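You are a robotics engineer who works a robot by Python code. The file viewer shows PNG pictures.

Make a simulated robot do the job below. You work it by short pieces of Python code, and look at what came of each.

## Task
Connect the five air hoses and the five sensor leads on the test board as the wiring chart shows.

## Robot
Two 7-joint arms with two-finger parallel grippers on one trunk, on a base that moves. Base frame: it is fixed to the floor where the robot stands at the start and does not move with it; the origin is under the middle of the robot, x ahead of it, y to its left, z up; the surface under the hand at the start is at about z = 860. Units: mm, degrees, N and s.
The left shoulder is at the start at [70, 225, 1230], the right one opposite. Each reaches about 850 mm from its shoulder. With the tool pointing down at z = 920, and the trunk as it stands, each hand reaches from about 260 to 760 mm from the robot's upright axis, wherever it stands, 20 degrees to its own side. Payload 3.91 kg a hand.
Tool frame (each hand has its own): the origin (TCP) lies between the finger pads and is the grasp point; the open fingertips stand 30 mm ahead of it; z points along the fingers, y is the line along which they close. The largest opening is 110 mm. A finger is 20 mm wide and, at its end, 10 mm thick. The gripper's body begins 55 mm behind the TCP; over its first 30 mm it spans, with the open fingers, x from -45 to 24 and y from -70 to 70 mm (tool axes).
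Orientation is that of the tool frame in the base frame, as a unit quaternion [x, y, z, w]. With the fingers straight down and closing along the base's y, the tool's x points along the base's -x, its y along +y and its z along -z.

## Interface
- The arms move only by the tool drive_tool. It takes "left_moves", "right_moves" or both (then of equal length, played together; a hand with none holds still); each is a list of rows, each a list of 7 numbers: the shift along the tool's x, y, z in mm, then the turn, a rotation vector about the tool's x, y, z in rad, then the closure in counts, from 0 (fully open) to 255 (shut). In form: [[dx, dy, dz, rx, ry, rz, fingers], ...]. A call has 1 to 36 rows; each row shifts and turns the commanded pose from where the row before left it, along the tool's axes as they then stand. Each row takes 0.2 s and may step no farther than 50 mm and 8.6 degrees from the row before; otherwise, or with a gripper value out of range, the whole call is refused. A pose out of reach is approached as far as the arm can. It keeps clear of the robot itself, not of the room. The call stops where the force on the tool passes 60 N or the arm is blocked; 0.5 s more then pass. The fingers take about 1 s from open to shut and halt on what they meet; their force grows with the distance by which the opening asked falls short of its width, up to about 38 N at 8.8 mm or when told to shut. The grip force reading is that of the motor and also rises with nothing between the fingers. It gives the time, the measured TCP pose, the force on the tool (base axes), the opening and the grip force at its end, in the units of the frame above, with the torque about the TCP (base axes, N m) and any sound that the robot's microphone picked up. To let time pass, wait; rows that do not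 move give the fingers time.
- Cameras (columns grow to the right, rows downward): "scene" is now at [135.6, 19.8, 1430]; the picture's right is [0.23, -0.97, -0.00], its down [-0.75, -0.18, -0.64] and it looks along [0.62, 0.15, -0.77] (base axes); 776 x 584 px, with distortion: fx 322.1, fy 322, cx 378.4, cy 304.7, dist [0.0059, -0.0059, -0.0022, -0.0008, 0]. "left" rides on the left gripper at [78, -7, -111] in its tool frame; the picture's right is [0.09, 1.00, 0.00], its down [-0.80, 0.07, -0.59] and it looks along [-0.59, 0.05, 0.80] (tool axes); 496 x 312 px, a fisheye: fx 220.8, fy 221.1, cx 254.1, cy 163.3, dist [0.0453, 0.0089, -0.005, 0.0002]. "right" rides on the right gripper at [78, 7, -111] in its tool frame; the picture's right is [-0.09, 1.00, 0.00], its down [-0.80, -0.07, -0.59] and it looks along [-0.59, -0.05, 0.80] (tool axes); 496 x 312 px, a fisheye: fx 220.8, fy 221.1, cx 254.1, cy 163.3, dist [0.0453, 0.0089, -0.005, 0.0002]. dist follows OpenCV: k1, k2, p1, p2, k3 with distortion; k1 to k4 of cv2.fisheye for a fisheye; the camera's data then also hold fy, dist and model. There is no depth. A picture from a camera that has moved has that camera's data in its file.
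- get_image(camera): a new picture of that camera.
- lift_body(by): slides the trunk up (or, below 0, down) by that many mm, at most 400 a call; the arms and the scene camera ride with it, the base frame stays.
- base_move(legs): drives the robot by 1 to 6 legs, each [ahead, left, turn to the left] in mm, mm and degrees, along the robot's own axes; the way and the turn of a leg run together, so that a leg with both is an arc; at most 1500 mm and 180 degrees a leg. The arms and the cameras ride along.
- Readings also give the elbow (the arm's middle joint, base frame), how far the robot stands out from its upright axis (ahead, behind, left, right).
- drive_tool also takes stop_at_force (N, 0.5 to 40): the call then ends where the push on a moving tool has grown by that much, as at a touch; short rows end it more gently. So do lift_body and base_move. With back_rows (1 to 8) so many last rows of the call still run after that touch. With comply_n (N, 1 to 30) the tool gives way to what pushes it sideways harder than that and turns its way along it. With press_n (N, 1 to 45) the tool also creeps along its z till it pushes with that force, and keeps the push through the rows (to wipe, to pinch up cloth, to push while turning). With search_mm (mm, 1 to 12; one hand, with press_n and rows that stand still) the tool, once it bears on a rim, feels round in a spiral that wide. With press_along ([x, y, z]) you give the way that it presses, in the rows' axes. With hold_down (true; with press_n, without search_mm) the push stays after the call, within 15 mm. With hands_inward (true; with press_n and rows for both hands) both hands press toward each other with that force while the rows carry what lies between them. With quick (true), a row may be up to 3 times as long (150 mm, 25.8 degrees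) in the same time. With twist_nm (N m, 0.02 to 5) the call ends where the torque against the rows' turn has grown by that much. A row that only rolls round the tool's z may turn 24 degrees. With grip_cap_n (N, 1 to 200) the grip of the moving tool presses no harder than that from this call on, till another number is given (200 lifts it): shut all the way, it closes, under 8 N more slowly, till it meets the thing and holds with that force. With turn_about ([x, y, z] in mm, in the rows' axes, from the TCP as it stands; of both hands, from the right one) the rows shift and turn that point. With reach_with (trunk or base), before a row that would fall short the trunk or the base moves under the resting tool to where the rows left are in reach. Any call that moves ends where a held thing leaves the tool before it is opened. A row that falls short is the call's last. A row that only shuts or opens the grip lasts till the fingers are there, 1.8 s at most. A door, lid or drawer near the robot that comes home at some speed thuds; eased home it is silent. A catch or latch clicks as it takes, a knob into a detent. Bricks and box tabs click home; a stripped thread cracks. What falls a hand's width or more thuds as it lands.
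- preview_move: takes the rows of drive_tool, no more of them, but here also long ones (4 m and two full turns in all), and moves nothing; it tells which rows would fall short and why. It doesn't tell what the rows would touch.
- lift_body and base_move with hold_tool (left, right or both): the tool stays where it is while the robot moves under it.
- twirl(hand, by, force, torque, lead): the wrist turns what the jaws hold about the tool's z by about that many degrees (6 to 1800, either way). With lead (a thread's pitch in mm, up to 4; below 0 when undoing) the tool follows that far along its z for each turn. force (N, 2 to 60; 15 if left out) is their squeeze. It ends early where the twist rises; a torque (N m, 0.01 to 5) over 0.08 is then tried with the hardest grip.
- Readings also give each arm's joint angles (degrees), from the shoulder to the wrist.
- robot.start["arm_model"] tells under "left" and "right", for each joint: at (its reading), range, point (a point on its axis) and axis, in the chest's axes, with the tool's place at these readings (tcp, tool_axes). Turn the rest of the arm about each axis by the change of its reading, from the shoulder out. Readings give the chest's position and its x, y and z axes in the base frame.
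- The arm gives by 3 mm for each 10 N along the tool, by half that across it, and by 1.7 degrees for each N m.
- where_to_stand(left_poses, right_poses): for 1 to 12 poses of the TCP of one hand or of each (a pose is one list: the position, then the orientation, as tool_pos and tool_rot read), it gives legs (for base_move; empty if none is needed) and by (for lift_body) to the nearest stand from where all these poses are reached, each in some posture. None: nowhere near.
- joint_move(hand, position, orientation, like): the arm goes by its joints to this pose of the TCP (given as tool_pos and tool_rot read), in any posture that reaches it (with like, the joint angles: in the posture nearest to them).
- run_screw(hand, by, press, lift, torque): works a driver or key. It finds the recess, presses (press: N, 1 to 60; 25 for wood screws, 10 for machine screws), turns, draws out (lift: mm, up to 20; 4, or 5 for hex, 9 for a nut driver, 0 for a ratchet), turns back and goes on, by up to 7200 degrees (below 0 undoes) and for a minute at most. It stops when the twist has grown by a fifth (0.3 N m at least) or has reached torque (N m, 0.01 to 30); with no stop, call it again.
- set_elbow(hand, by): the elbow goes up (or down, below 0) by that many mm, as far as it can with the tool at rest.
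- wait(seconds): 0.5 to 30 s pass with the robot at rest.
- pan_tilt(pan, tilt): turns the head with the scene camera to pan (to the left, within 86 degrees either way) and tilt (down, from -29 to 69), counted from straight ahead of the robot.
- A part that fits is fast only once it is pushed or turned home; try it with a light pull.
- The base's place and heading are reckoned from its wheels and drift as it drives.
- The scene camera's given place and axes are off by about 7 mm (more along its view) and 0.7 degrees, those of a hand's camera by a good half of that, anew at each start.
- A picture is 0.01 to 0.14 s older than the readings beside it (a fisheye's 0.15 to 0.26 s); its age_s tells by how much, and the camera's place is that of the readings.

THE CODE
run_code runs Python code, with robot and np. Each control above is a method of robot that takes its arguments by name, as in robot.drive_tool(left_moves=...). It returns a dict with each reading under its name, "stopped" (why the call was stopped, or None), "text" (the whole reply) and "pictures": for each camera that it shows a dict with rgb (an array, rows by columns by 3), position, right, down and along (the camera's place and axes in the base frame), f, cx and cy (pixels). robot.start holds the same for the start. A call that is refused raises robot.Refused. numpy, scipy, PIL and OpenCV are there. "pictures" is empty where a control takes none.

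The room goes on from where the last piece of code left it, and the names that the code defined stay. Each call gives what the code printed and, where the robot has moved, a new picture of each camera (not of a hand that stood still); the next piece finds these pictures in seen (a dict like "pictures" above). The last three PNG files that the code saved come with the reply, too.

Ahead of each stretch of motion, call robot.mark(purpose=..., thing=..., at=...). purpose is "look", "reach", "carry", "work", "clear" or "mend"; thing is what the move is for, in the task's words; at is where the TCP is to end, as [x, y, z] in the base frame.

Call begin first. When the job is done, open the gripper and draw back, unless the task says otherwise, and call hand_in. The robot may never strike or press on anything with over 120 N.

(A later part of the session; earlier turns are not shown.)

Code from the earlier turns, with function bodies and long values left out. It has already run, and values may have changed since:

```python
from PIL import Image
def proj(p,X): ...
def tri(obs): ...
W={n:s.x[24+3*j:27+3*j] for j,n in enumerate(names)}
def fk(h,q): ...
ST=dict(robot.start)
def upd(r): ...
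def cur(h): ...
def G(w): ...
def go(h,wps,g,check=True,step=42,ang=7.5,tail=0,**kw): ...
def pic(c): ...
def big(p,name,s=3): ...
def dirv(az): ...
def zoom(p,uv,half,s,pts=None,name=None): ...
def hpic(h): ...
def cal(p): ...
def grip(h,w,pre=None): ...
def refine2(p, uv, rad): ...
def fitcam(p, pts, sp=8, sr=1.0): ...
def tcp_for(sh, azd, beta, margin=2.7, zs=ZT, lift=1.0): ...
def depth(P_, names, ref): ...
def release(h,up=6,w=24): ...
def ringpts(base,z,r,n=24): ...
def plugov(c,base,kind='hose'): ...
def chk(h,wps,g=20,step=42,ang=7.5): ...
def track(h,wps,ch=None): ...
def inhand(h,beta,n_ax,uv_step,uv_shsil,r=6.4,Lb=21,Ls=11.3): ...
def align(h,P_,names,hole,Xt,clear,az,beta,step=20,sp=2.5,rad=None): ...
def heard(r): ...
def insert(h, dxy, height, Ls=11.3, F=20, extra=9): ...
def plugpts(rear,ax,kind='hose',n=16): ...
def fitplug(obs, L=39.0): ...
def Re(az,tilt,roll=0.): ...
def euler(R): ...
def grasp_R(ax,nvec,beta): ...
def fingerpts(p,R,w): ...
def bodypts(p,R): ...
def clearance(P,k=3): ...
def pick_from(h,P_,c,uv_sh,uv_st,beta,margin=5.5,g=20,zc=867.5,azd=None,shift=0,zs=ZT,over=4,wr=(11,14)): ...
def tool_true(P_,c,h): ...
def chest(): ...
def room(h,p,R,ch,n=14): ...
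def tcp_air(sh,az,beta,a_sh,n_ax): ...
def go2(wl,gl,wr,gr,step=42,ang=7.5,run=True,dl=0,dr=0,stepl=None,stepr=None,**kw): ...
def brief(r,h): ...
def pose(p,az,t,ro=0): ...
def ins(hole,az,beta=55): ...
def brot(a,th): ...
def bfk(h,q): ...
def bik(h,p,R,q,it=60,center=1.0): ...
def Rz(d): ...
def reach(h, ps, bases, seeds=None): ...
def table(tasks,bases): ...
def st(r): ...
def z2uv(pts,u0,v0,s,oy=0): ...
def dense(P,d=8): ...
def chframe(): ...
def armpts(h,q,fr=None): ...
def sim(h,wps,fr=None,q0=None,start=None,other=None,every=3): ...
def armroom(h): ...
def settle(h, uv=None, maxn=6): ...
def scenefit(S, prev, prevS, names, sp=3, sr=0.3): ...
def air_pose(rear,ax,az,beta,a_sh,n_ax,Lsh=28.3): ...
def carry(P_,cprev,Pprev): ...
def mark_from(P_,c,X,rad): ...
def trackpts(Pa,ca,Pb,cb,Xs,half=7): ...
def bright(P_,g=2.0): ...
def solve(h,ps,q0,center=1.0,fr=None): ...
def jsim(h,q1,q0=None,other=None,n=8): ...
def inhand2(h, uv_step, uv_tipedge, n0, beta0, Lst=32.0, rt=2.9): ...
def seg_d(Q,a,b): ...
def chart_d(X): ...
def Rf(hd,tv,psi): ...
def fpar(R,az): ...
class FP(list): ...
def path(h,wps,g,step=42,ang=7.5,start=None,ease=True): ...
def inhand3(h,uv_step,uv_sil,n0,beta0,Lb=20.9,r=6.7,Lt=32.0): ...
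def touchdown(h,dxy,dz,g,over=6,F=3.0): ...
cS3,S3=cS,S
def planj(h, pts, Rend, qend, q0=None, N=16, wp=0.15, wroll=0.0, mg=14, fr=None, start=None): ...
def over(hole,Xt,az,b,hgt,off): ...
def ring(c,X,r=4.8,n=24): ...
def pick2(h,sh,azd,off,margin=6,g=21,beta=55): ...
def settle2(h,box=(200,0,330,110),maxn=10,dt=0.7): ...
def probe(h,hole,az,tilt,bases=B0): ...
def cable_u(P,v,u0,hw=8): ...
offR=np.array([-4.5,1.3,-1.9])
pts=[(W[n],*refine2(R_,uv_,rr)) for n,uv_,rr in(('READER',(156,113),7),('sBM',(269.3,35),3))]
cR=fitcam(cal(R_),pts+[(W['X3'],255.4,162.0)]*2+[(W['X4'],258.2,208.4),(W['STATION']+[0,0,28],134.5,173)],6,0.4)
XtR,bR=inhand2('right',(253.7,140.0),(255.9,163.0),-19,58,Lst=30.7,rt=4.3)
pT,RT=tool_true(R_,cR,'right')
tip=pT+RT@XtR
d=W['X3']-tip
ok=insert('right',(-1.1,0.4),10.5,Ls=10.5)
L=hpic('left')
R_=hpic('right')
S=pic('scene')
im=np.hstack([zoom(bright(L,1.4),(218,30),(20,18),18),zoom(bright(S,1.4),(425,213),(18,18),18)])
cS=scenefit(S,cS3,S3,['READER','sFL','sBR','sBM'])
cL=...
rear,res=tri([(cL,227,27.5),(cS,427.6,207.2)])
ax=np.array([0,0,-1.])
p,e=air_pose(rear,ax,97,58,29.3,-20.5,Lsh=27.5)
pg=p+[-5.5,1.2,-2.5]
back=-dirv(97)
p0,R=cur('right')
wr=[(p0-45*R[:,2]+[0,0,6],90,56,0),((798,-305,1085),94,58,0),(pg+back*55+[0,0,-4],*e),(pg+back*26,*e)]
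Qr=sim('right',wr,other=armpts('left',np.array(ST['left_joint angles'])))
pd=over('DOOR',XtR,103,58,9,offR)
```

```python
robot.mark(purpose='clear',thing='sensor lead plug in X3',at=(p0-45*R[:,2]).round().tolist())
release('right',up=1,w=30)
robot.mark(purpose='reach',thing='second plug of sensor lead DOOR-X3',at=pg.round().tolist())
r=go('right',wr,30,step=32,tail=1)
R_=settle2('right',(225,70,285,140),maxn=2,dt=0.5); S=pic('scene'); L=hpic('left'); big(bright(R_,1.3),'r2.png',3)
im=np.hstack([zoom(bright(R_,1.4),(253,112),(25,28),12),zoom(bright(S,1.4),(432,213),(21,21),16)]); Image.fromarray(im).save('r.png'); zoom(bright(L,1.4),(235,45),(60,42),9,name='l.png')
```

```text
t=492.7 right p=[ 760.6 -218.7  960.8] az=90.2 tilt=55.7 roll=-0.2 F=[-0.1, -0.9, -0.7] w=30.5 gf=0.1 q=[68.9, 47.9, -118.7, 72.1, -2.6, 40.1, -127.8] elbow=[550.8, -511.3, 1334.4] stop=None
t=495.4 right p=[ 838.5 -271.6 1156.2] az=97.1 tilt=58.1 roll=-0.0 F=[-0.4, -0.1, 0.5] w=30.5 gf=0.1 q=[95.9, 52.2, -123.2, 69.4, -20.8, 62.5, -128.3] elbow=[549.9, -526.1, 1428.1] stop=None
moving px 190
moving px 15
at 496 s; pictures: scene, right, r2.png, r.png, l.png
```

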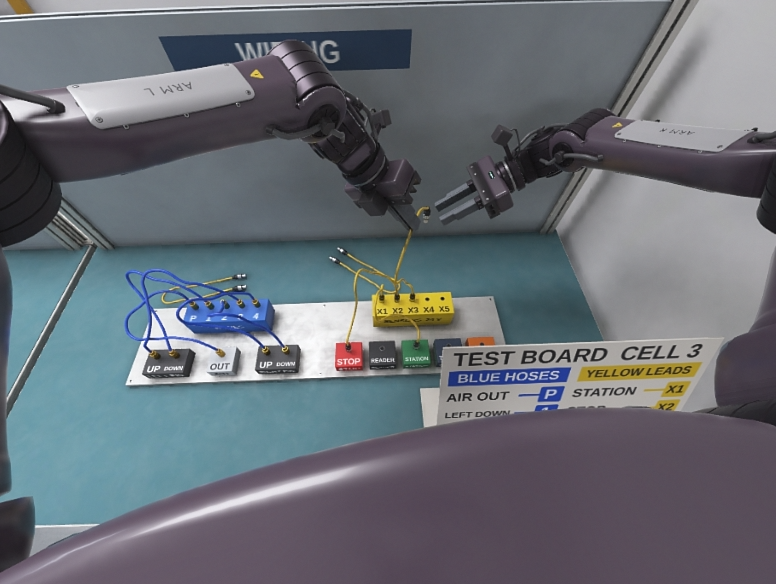

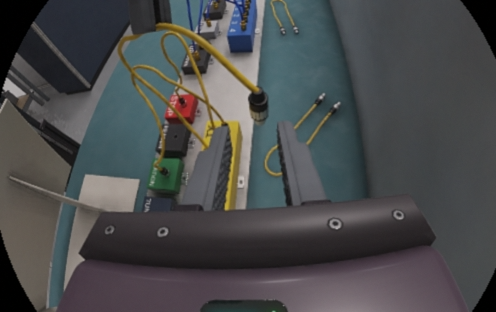

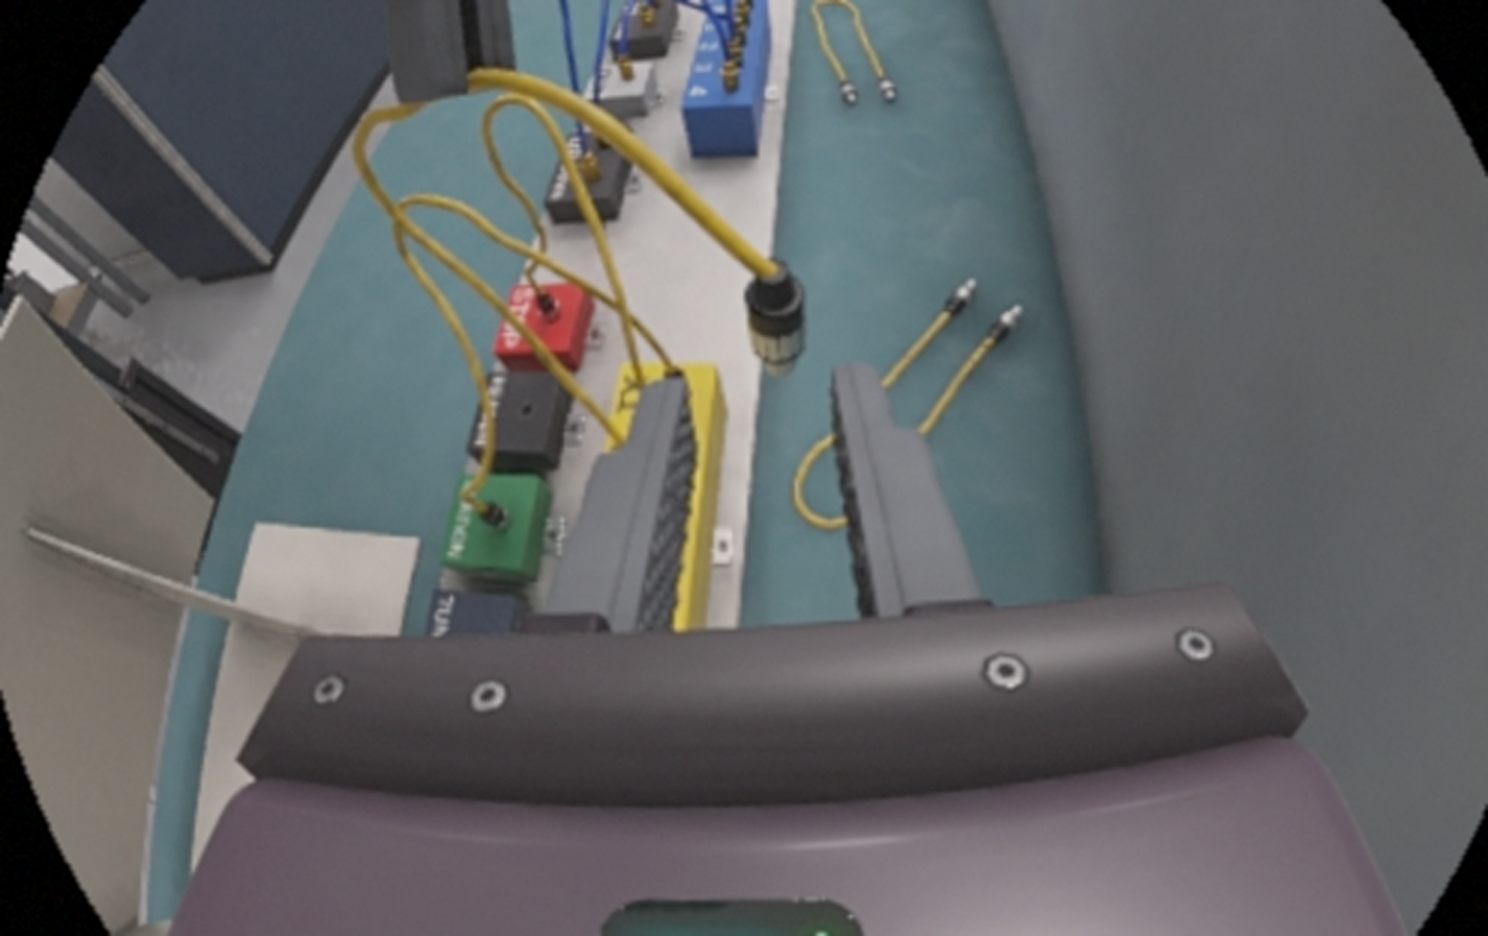

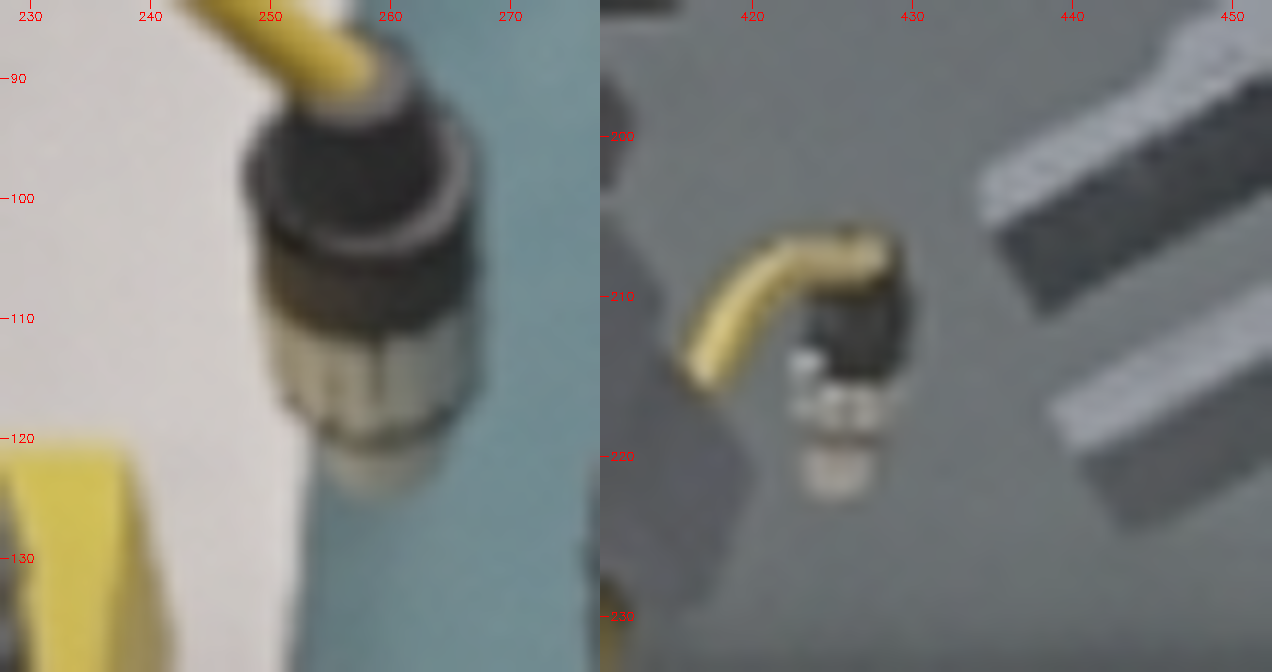

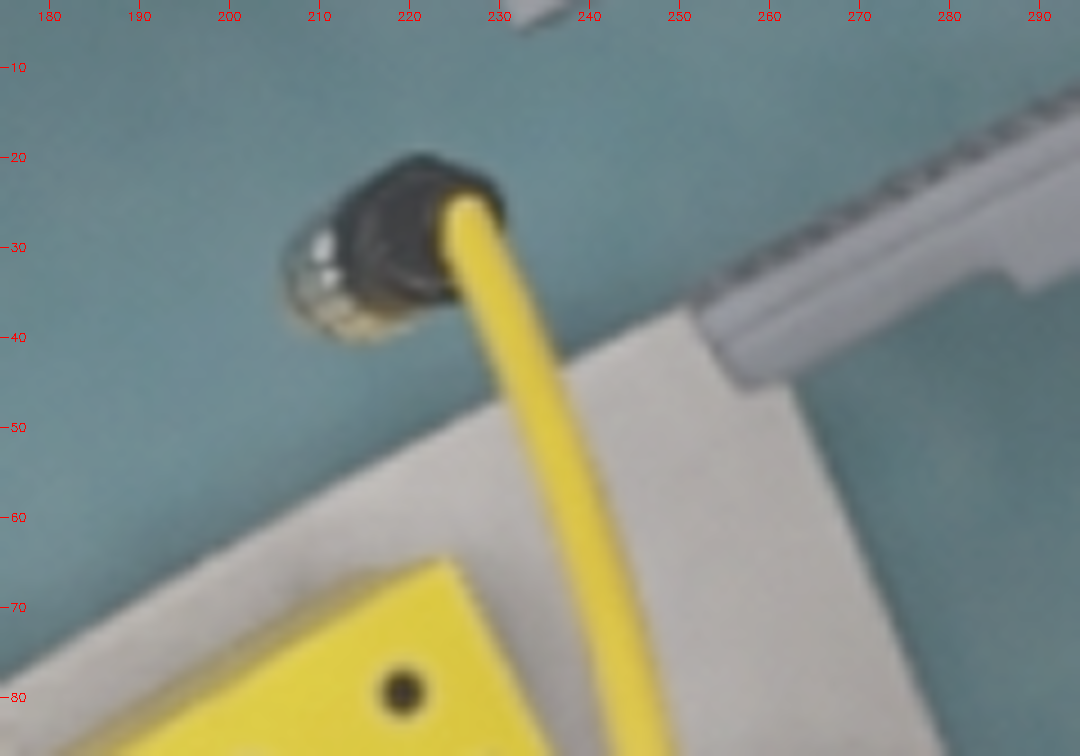

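```python
cR=cal(R_); pT,RT=tool_true(R_,cR,'right'); cS=scenefit(S,cS3,S3,['READER','X4','X5','sFL','sBR'])
w2=ST['right_width']/2; C=np.array([[9,w2,30],[-9,w2,30],[9,-w2,30],[9,-w2-10.5,30],[-9,-w2-10.5,30],[9,w2+10.5,30]]); U=proj(cS,pT+C@RT.T); print(np.round(U,1))
Uo=np.array([[435,205.6],[438.4,211.6],[438.4,216.8],[440.1,219.7],[443.6,225],[433.9,202.6]]); dU=(U-Uo).mean(0); print(np.round(U-Uo,1),dU)
rear,ax=fitplug([(cR,0,256.7,90.4),(cR,7.3,257.5,97.3),(cR,27.5,258.8,113.6),(cR,38,259.2,120.8),(cS,0,427+dU[0],207.5+dU[1]),(cS,38,425.2+dU[0],220.9+dU[1])])
ax=(ax+[0,0,-1])/np.linalg.norm(ax+[0,0,-1])
p,e=air_pose(rear,ax,97,58,29.3,-20.5,Lsh=27.5); off=cur('right')[0]-pT; print(p,e,off,p+off-cur('right')[0])
zoom(bright(R_,1.4),(257,108),(25,28),14,pts=proj(cR,plugpts(rear,ax,'lead')),name='r.png')
```

```text
cam fix [ 0.74  0.19 -1.23  0.11 -0.13 -0.34] res [0.9, 0.3, 0.4, 0.1, 0.4]
  cam fix [ 0.51 -0.47 -0.7   0.05  0.02  0.01] res [1.1, 0.2, 0.2, 0.0, 0.1]
[[433.3 207.7]
 [436.9 212.8]
 [437.1 218.2]
 [438.4 222. ]
 [442.  226.9]
 [432.  204.2]]
[[-1.7  2.1]
 [-1.5  1.2]
 [-1.3  1.4]
 [-1.7  2.3]
 [-1.6  1.9]
 [-1.9  1.6]] [-1.62519991  1.73674689]
free length 36.8 rear [ 836.3 -222.5 1158.9] az 161.5 pitch -89.3 res [ 0.1  0.  -0.1 -0.1 -0.  -0.   0.2  0.   0.1 -0.2  0.1  0.5  0. ]
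[ 838.82400865 -242.82986957 1160.6917429 ] [np.float64(96.47155040683116), np.float64(58.15493248486777), np.float64(0.6220806783404697)] [ 0.39671775  1.40060666 -1.52542613] [ 0.8207264  29.87073709  3.06631677]
at 496 s; pictures: r.png
```

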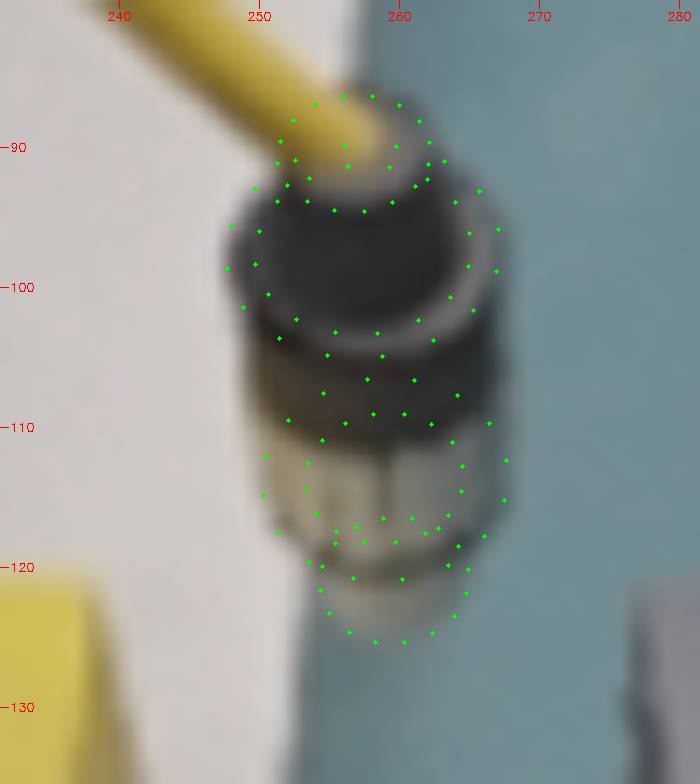

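```python
r=go('right',[(p+off,*e)],30,step=12)
r=grip('right',0)
R_=hpic('right'); S=pic('scene'); zoom(bright(R_,1.6),(255,145),(30,25),14,name='r.png'); zoom(bright(S,1.4),(430,213),(25,20),16,name='s.png')
```

```text
t=497.7 right p=[ 840.  -241.8 1159.6] az=96.9 tilt=58.2 roll=0.0 F=[1.0, -0.8, -0.4] w=30.5 gf=0.0 q=[95.1, 50.3, -120.9, 70.8, -20.5, 59.4, -126.0] elbow=[559.2, -522.1, 1430.1] stop=None
t=498.5 right p=[ 839.9 -241.6 1159.4] az=96.8 tilt=58.3 roll=0.3 F=[-0.8, 0.6, -0.4] w=12.6 gf=38.1 q=[95.0, 50.3, -120.9, 70.7, -20.5, 59.5, -125.9] elbow=[559.2, -522.1, 1430.1] stop=None
at 499 s; pictures: scene, right, r.png, s.png
```

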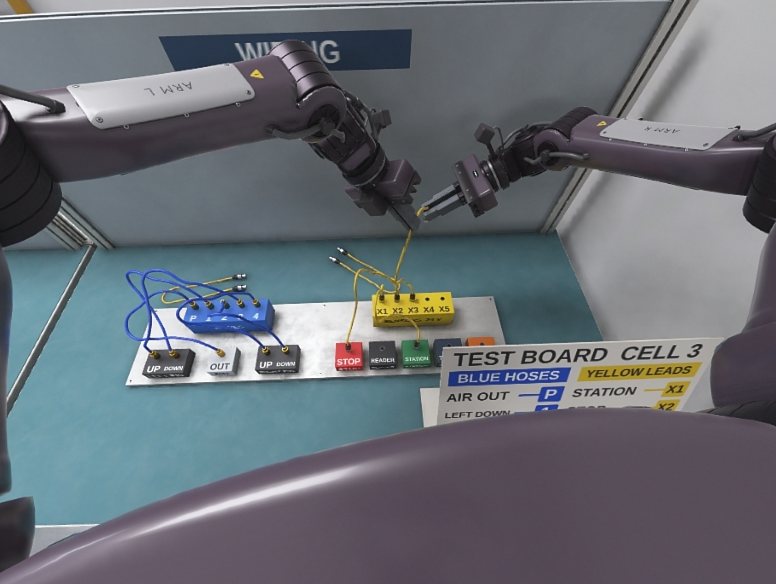

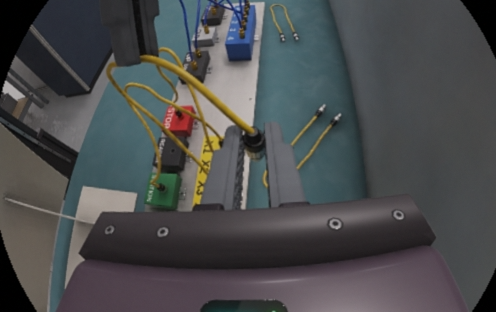

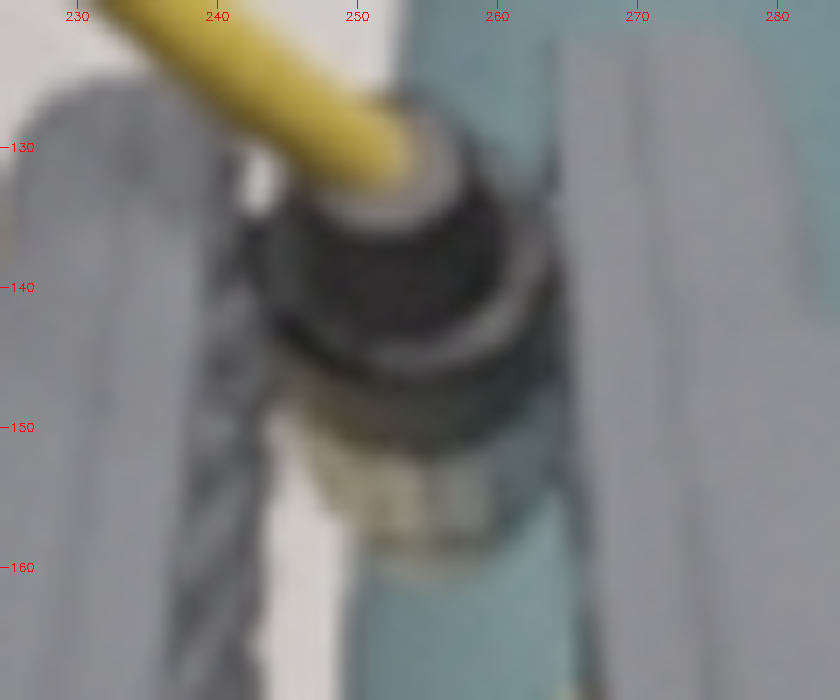

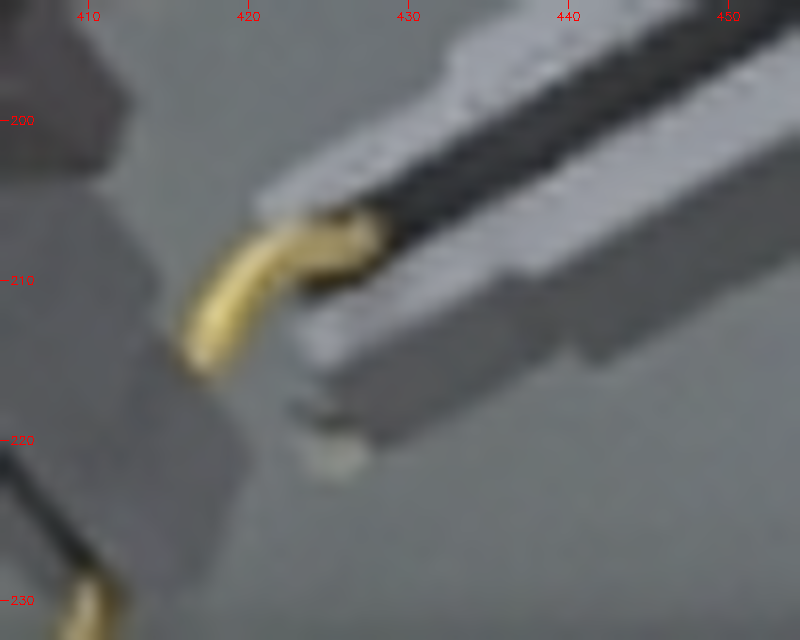

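```python
print(r['text'])
x,R,P,A=fk('right',np.array(ST['right_joint angles'])); print('upper',np.linalg.norm(P[3]-P[1]),'fore',np.linalg.norm(P[5]-P[3]),'hand',np.linalg.norm(x-P[5]),P[1])
print(robot.start['text'][:1500])
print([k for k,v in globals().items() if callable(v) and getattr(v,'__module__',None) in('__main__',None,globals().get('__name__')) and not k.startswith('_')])
```

```text
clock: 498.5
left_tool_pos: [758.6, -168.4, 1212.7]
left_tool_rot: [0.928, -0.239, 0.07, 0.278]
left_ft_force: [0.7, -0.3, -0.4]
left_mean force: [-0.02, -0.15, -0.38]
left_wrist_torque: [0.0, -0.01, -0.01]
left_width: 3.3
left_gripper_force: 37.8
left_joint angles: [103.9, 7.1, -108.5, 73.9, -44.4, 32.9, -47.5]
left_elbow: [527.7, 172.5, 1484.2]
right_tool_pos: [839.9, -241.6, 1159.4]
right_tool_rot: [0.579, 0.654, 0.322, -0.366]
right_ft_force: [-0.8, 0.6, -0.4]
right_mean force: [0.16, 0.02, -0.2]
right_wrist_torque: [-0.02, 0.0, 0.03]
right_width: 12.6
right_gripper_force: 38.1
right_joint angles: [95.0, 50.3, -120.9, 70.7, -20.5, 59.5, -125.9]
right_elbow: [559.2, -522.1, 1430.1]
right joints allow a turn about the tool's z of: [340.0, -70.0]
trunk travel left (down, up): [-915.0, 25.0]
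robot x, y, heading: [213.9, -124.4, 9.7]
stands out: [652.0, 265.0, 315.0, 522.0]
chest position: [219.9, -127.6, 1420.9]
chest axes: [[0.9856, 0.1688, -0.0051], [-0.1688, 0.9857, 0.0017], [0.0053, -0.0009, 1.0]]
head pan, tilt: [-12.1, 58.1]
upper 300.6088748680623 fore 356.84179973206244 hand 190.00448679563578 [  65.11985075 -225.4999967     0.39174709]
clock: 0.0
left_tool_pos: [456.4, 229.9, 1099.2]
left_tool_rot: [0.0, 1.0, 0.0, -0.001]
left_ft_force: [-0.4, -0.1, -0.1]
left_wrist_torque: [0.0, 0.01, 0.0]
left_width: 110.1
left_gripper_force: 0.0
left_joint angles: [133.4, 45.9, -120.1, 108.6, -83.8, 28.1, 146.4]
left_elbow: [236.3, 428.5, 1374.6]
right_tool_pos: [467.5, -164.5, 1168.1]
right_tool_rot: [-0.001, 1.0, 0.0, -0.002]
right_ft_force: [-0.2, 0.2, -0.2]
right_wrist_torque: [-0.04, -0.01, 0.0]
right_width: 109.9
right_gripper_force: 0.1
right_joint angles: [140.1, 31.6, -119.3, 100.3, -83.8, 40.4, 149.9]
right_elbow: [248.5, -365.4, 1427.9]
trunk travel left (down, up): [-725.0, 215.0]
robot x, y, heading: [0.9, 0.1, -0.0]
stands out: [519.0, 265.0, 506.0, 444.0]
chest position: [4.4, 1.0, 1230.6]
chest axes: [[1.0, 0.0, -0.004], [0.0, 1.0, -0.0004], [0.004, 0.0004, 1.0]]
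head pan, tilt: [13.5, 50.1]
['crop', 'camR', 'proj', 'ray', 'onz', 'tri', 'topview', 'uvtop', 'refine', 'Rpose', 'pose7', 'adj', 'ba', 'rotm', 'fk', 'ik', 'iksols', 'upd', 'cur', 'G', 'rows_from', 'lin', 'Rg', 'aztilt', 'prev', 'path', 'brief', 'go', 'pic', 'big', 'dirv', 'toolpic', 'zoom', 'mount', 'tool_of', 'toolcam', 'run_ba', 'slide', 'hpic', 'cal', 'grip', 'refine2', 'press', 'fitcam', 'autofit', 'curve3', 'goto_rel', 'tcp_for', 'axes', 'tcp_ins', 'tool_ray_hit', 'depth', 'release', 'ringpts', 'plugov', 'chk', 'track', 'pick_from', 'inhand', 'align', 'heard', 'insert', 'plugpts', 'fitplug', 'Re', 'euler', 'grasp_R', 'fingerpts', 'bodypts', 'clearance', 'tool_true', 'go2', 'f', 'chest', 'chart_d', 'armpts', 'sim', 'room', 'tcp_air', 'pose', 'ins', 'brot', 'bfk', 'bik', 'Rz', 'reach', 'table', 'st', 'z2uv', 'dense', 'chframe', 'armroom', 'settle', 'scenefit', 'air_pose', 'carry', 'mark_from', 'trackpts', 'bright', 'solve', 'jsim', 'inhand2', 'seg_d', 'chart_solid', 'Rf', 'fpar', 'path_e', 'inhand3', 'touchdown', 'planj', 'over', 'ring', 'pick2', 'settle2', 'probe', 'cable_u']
at 499 s; pictures: none, as the robot has not moved
```

```python
t5,_=tcp_for(np.array([939,-9,867.7])+27.5*dirv(53),53,55,6); t5b,_=tcp_for(np.array([972,-32,867.7])+27.5*dirv(53),53,55,6); t4,_=tcp_for(np.array([857,288,867.7])+27.5*dirv(-72),-72,55,6); t4b,_=tcp_for(np.array([899,297,867.7])+27.5*dirv(-77),-77,55,6)
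print(t5,t4)
tasks=[('right','Y5',(t5,-127,-35)),('left','Y4',(t4,108,-35)),('right','X4',(ins('X4',90),90,58)),('right','X5',(ins('X5',90),90,58)),('left','READER',(ins('READER',-28),-28,55)),('left','TUNNEL',(ins('TUNNEL',-50),-50,55)),('right','Y5bend',((838,-150,891),-90,0))]
bases=[(214,-124,9.7,z) for z in(1417,1340,1280)]+[(x,y,hd,z) for x in(260,300) for y,hd in((-124,10),(-60,10),(-60,20),(0,10),(60,0),(150,-5),(240,-9)) for z in(1400,1330)]
o=table(tasks,bases)
```

```text
[937.14661345 -11.45952702 891.73674926] [856.04833226 290.92893213 891.73674926]
                               R:Y5       L:Y4       R:X4       R:X5   L:READER   L:TUNNEL   R:Y5bend
(214, -124, 9.7, 1417)     -46/53    -135/337     36/63      34/62      39/125     31/50      23/-1  
(214, -124, 9.7, 1340)       1/2     -108/370     37/36      35/34      34/125     34/50      24/-53 
(214, -124, 9.7, 1280)      24/-8     -28/327     38/6       34/6       25/125     36/50      16/-46 
(260, -124, 10, 1400)       15/63     -99/347     34/69      32/61      36/125     33/50      26/-34 
(260, -124, 10, 1330)       33/27       5/352     35/42      31/37      28/125     36/50      18/-54 
(260, -60, 10, 1400)        34/71     -11/373     31/71      30/71      32/125     22/50      26/-42 
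(260, -60, 10, 1330)        44/29      23/414     29/36      25/35      29/125     24/50      18/70  
(260, -60, 20, 1400)        52/85    -104/217     32/88      31/87      33/125     14/50      28/-47 
(260, -60, 20, 1330)        52/50     -12/383     29/53      26/52      32/125     16/50      19/77  
(260, 0, 10, 1400)          43/73      15/469     29/71      27/71      30/125     11/50      24/103 
(260, 0, 10, 1330)          51/37      36/467     23/35      19/37      25/125     14/50      19/70  
(260, 60, 0, 1400)          24/59      45/519     21/55      21/13      24/125      8/50      23/85  
(260, 60, 0, 1330)          42/24      44/495     21/33      16/35      24/125     11/50      20/-14 
(260, 150, -5, 1400)        11/90      50/586     15/18     -24/-17     13/125    -66/53      23/10  
(260, 150, -5, 1330)        37/32      48/565     22/-21     21/-3      15/125    -55/53      18/52  
(260, 240, -9, 1400)       -22/86      53/590    -84/31    -139/4      -41/132   -130/53      22/75  
(260, 240, -9, 1330)        19/97      50/590   -117/-12   -103/1        3/125   -119/53      18/87  
(300, -124, 10, 1400)       32/77      -4/359     31/52      29/43      32/126     35/50      25/-53 
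(300, -124, 10, 1330)       40/40      27/347     33/30      29/23      25/126     36/50      18/78  
(300, -60, 10, 1400)        44/79      24/425     28/81      25/81      29/126     23/50      27/-52 
(300, -60, 10, 1330)        50/47      38/399     27/44      23/42      21/125     24/50      19/78  
(300, -60, 20, 1400)        57/88     -10/362     29/102     28/100     29/125     17/50      26/-53 
(300, -60, 20, 1330)        54/60      23/416     29/71      27/72      25/125     18/50      19/83  
(300, 0, 10, 1400)          52/81      37/477     24/81      23/82      26/125     13/50      26/-45 
(300, 0, 10, 1330)          51/48      40/451     20/41      15/42      16/125     14/50      19/76  
(300, 60, 0, 1400)          43/61      48/507     22/69      18/69      17/125      8/50      23/99  
(300, 60, 0, 1330)          50/33      45/483     19/39      17/44      19/125     11/50      19/68  
(300, 150, -5, 1400)        39/67      53/577     21/17      19/28      10/125    -59/53      23/89  
(300, 150, -5, 1330)        49/27      49/555     11/43      20/-9      12/125    -48/53      19/61  
(300, 240, -9, 1400)        21/112     54/590    -47/146   -217/3      -48/132   -125/53      23/100 
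(300, 240, -9, 1330)        44/49      50/590     10/-11    -47/34       1/125   -114/53      18/61
at 499 s; pictures: none, as the robot has not moved
```

```python
XtR,bR=inhand2('right',(253.3,137.4),(255.5,161.5),-20.5,58,Lst=30.7,rt=4.3); print(XtR)
pd=over('DOOR',XtR,103,bR,10,np.array([-4.5,1.3,-2.0])); print(pd)
p,R=cur('left'); wl=[(p-70*R[:,2],-25,15,-30)]
wr=[((765,-335,1125),100,58),((672,-376,1025),103,bR),(pd,103,bR)]
print(go2(wl,26,wr,0,stepl=25,stepr=28,dr=1,run=False))
robot.mark(purpose='clear',thing='cable of sensor lead DOOR-X3',at=np.round(wl[0][0]).tolist())
r=grip('left',26)
robot.mark(purpose='carry',thing='sensor lead plug to DOOR',at=pd.round().tolist())
r=go2(wl,26,wr,0,stepl=25,stepr=28,dr=1); upd(robot.wait(seconds=0.5)); armroom('right')
R_=hpic('right'); S=pic('scene'); L=hpic('left'); big(bright(R_,1.3),'r2.png',3); zoom(bright(R_,1.6),(258,155),(35,35),11,name='r.png'); big(bright(L,1.2),'l.png',3)
```

```text
beta 57.75 step a 9.0 n -20.5 y [ 0.1 -0.3]
[-22.65482117  -0.34569285  38.48741588]
[ 651.35502148 -380.51363455  950.47486804]
15 every row is in reach
None
t=499.3 left p=[ 758.6 -168.5 1212.9] az=-24.7 tilt=15.1 roll=-30.0 F=[0.0, 0.4, 0.1] w=26.2 gf=0.0 q=[103.9, 7.0, -108.5, 73.8, -44.5, 33.0, -47.5] elbow=[529.6, 174.0, 1484.8] stop=None
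15 every row is in reach
t=502.9 left p=[ 758.7 -131.1 1271.6] az=-25.3 tilt=15.2 roll=-29.8 F=[-0.5, -0.2, 0.7] w=26.2 gf=0.0 q=[110.4, 12.6, -107.0, 76.5, -48.8, 38.9, -49.0] elbow=[510.2, 201.5, 1514.0] stop=None
t=502.9 right p=[ 649.6 -381.2  950.8] az=102.6 tilt=57.9 roll=0.1 F=[-0.6, -0.8, -0.2] w=12.6 gf=37.9 q=[72.1, 64.3, -131.2, 74.9, -8.8, 60.0, -152.1] elbow=[493.4, -574.9, 1360.3] stop=None
right chart 29 wall 288
at 504 s; pictures: scene, right, left, r2.png, r.png, l.png
```

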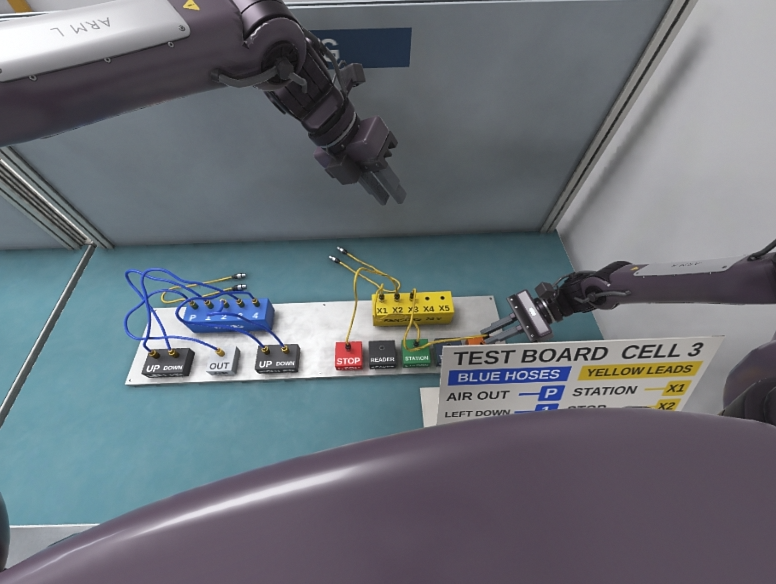

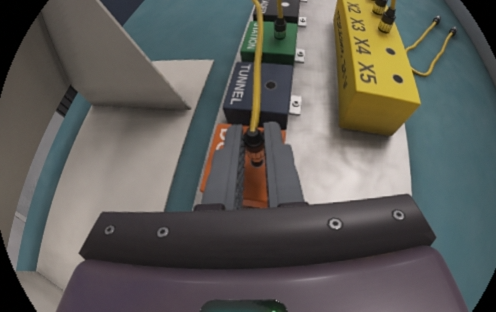

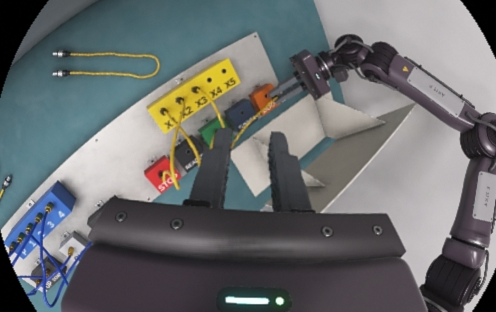

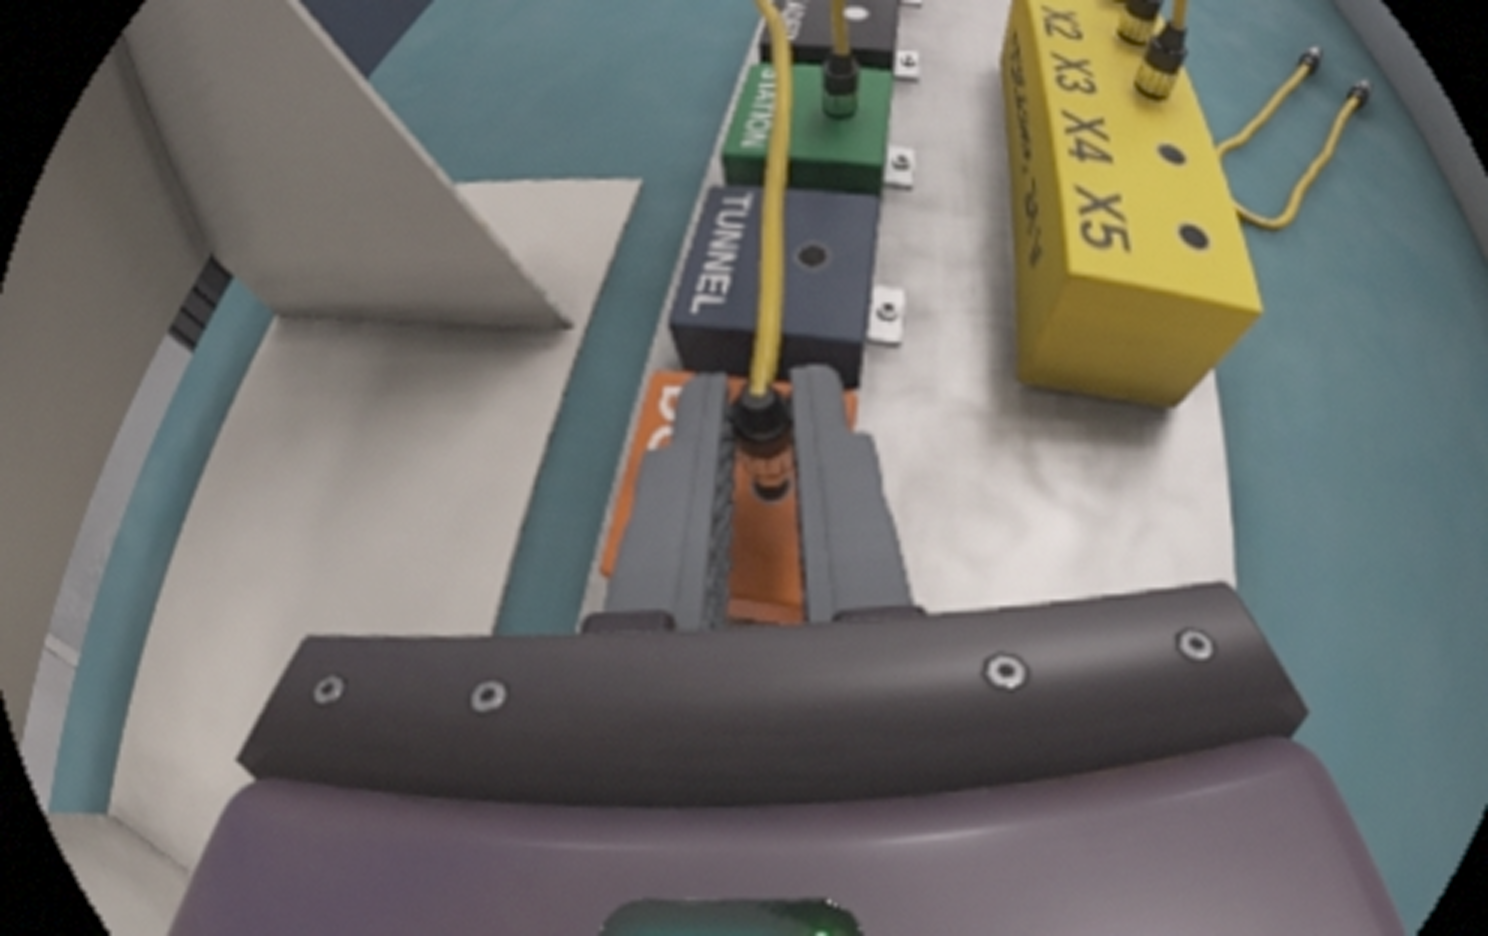

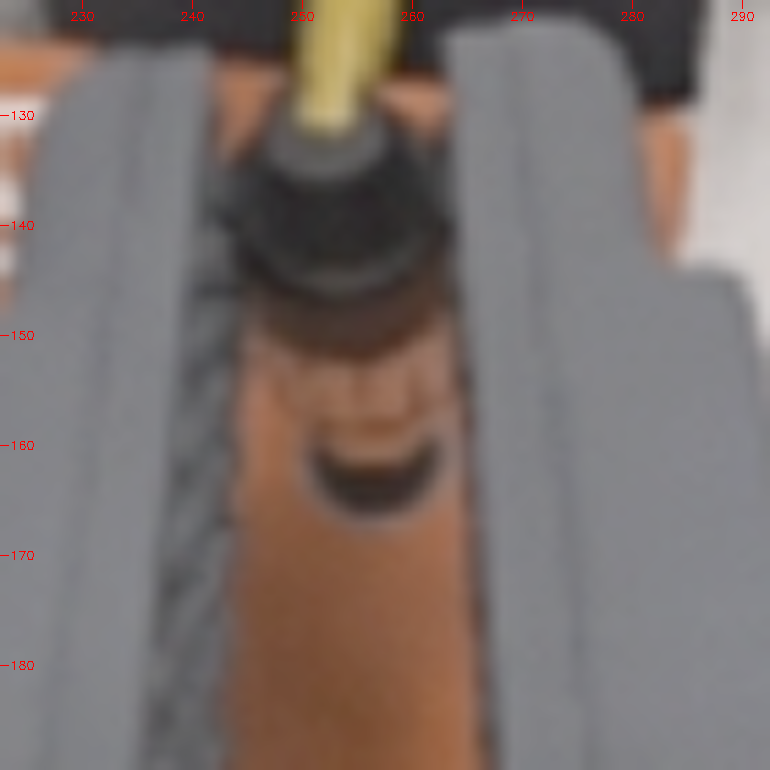

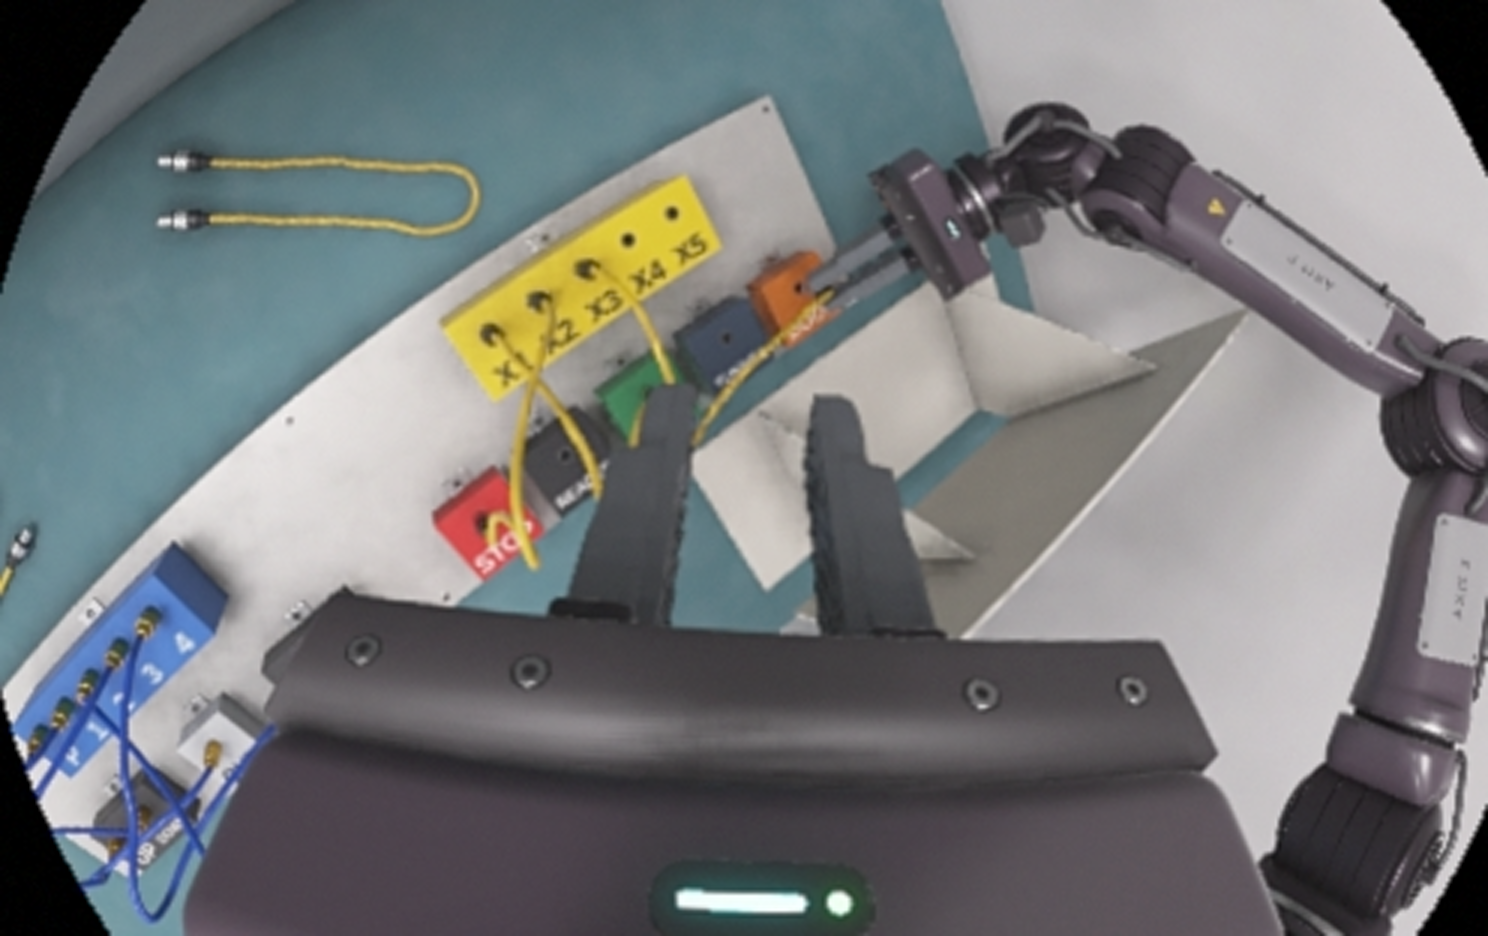

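```python
pts=[(W[n],*refine2(R_,uv_,rr)) for n,uv_,rr in(('TUNNEL',(270.6,85),7),('X4',(390,51),6),('X5',(397.6,78.5),7),('READER',(285,4.2),3))]
cR=fitcam(cal(R_),pts+[(W['DOOR'],256.6,161.0)]*3,6,0.4)
XtR,bR=inhand2('right',(253.3,137.4),(255.7,161.8),-20.5,58,Lst=30.7,rt=4.3)
pT,RT=tool_true(R_,cR,'right'); tip=pT+RT@XtR; d=W['DOOR']-tip; print('tip',tip,'hole - tip',d, 'off',cur('right')[0]-pT)
zoom(bright(R_,1.6),(258,155),(25,25),14,pts=np.vstack([ring(cR,W['DOOR']),ring(cR,tip,4.3)]),name='r.png')
```

```text
cam fix [ 5.91 -0.56 -0.43  0.07  0.    0.12] res [0.1, 0.0, 0.0, 0.0, 0.0, 0.0, 0.0]
beta 58.25 step a 8.8 n -20.5 y [ 0.1 -0.3]
tip [ 651.11199725 -362.20781214  912.45682831] hole - tip [-0.19651788  0.25293809 -9.67921662] off [-6.19593142  0.61509239 -1.24764231]
at 504 s; pictures: r.png
```

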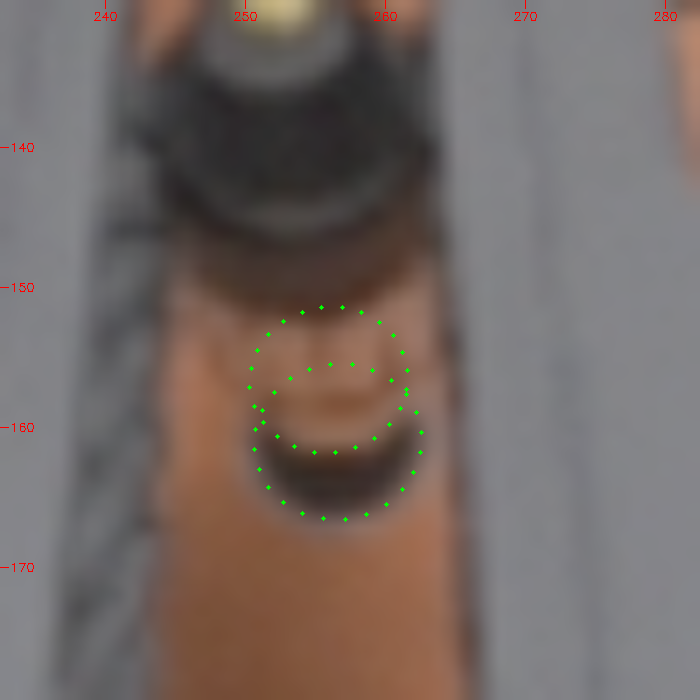

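```python
robot.mark(purpose='work',thing='sensor lead plug into DOOR',at=(cur('right')[0]+[0,0,-20]).round().tolist())
ok=insert('right',(-0.1,0.2),9.7,Ls=10.5); print(ok); armroom('right')
L=hpic('left'); R_=hpic('right'); S=pic('scene')
zoom(bright(S,1.2),(415,315),(85,60),7,name='s.png'); zoom(bright(L,1.2),(215,135),(75,65),7,name='l.png'); big(bright(R_,1.3),'r.png',3)
```

```text
t=506.3 right p=[ 648.9 -379.5  936.3] az=102.3 tilt=57.9 roll=0.5 F=[-1.2, 0.5, 0.1] w=12.6 gf=37.7 q=[68.4, 62.2, -129.7, 71.8, -6.7, 60.6, -151.3] elbow=[498.4, -568.4, 1349.3] stop=stopped in row 10 (right hand): the force on the tool changed by as much as was asked; the commanded pose now lies on the row's line, as far along as the tool got
   > stopped in row 10 (right hand): the force on the tool changed by as much as was asked; the commanded pose now lies on the row's line, as far along as the tool got
tip depth 4.8
t=508.5 right p=[ 648.5 -381.   930.9] az=102.5 tilt=58.5 roll=0.6 F=[-1.1, -1.0, 2.7] w=12.6 gf=37.8 q=[66.4, 61.1, -128.6, 69.5, -5.4, 62.1, -150.8] elbow=[502.1, -564.2, 1341.9] stop=stopped in row 8 (right hand): the force on the tool changed by as much as was asked; the commanded pose now lies on the row's line, as far along as the tool got
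   > heard: snap
   > stopped in row 8 (right hand): the force on the tool changed by as much as was asked; the commanded pose now lies on the row's line, as far along as the tool got
tip depth 10.2
True
right chart 24 wall 287
at 508 s; pictures: scene, right, s.png, l.png, r.png
```

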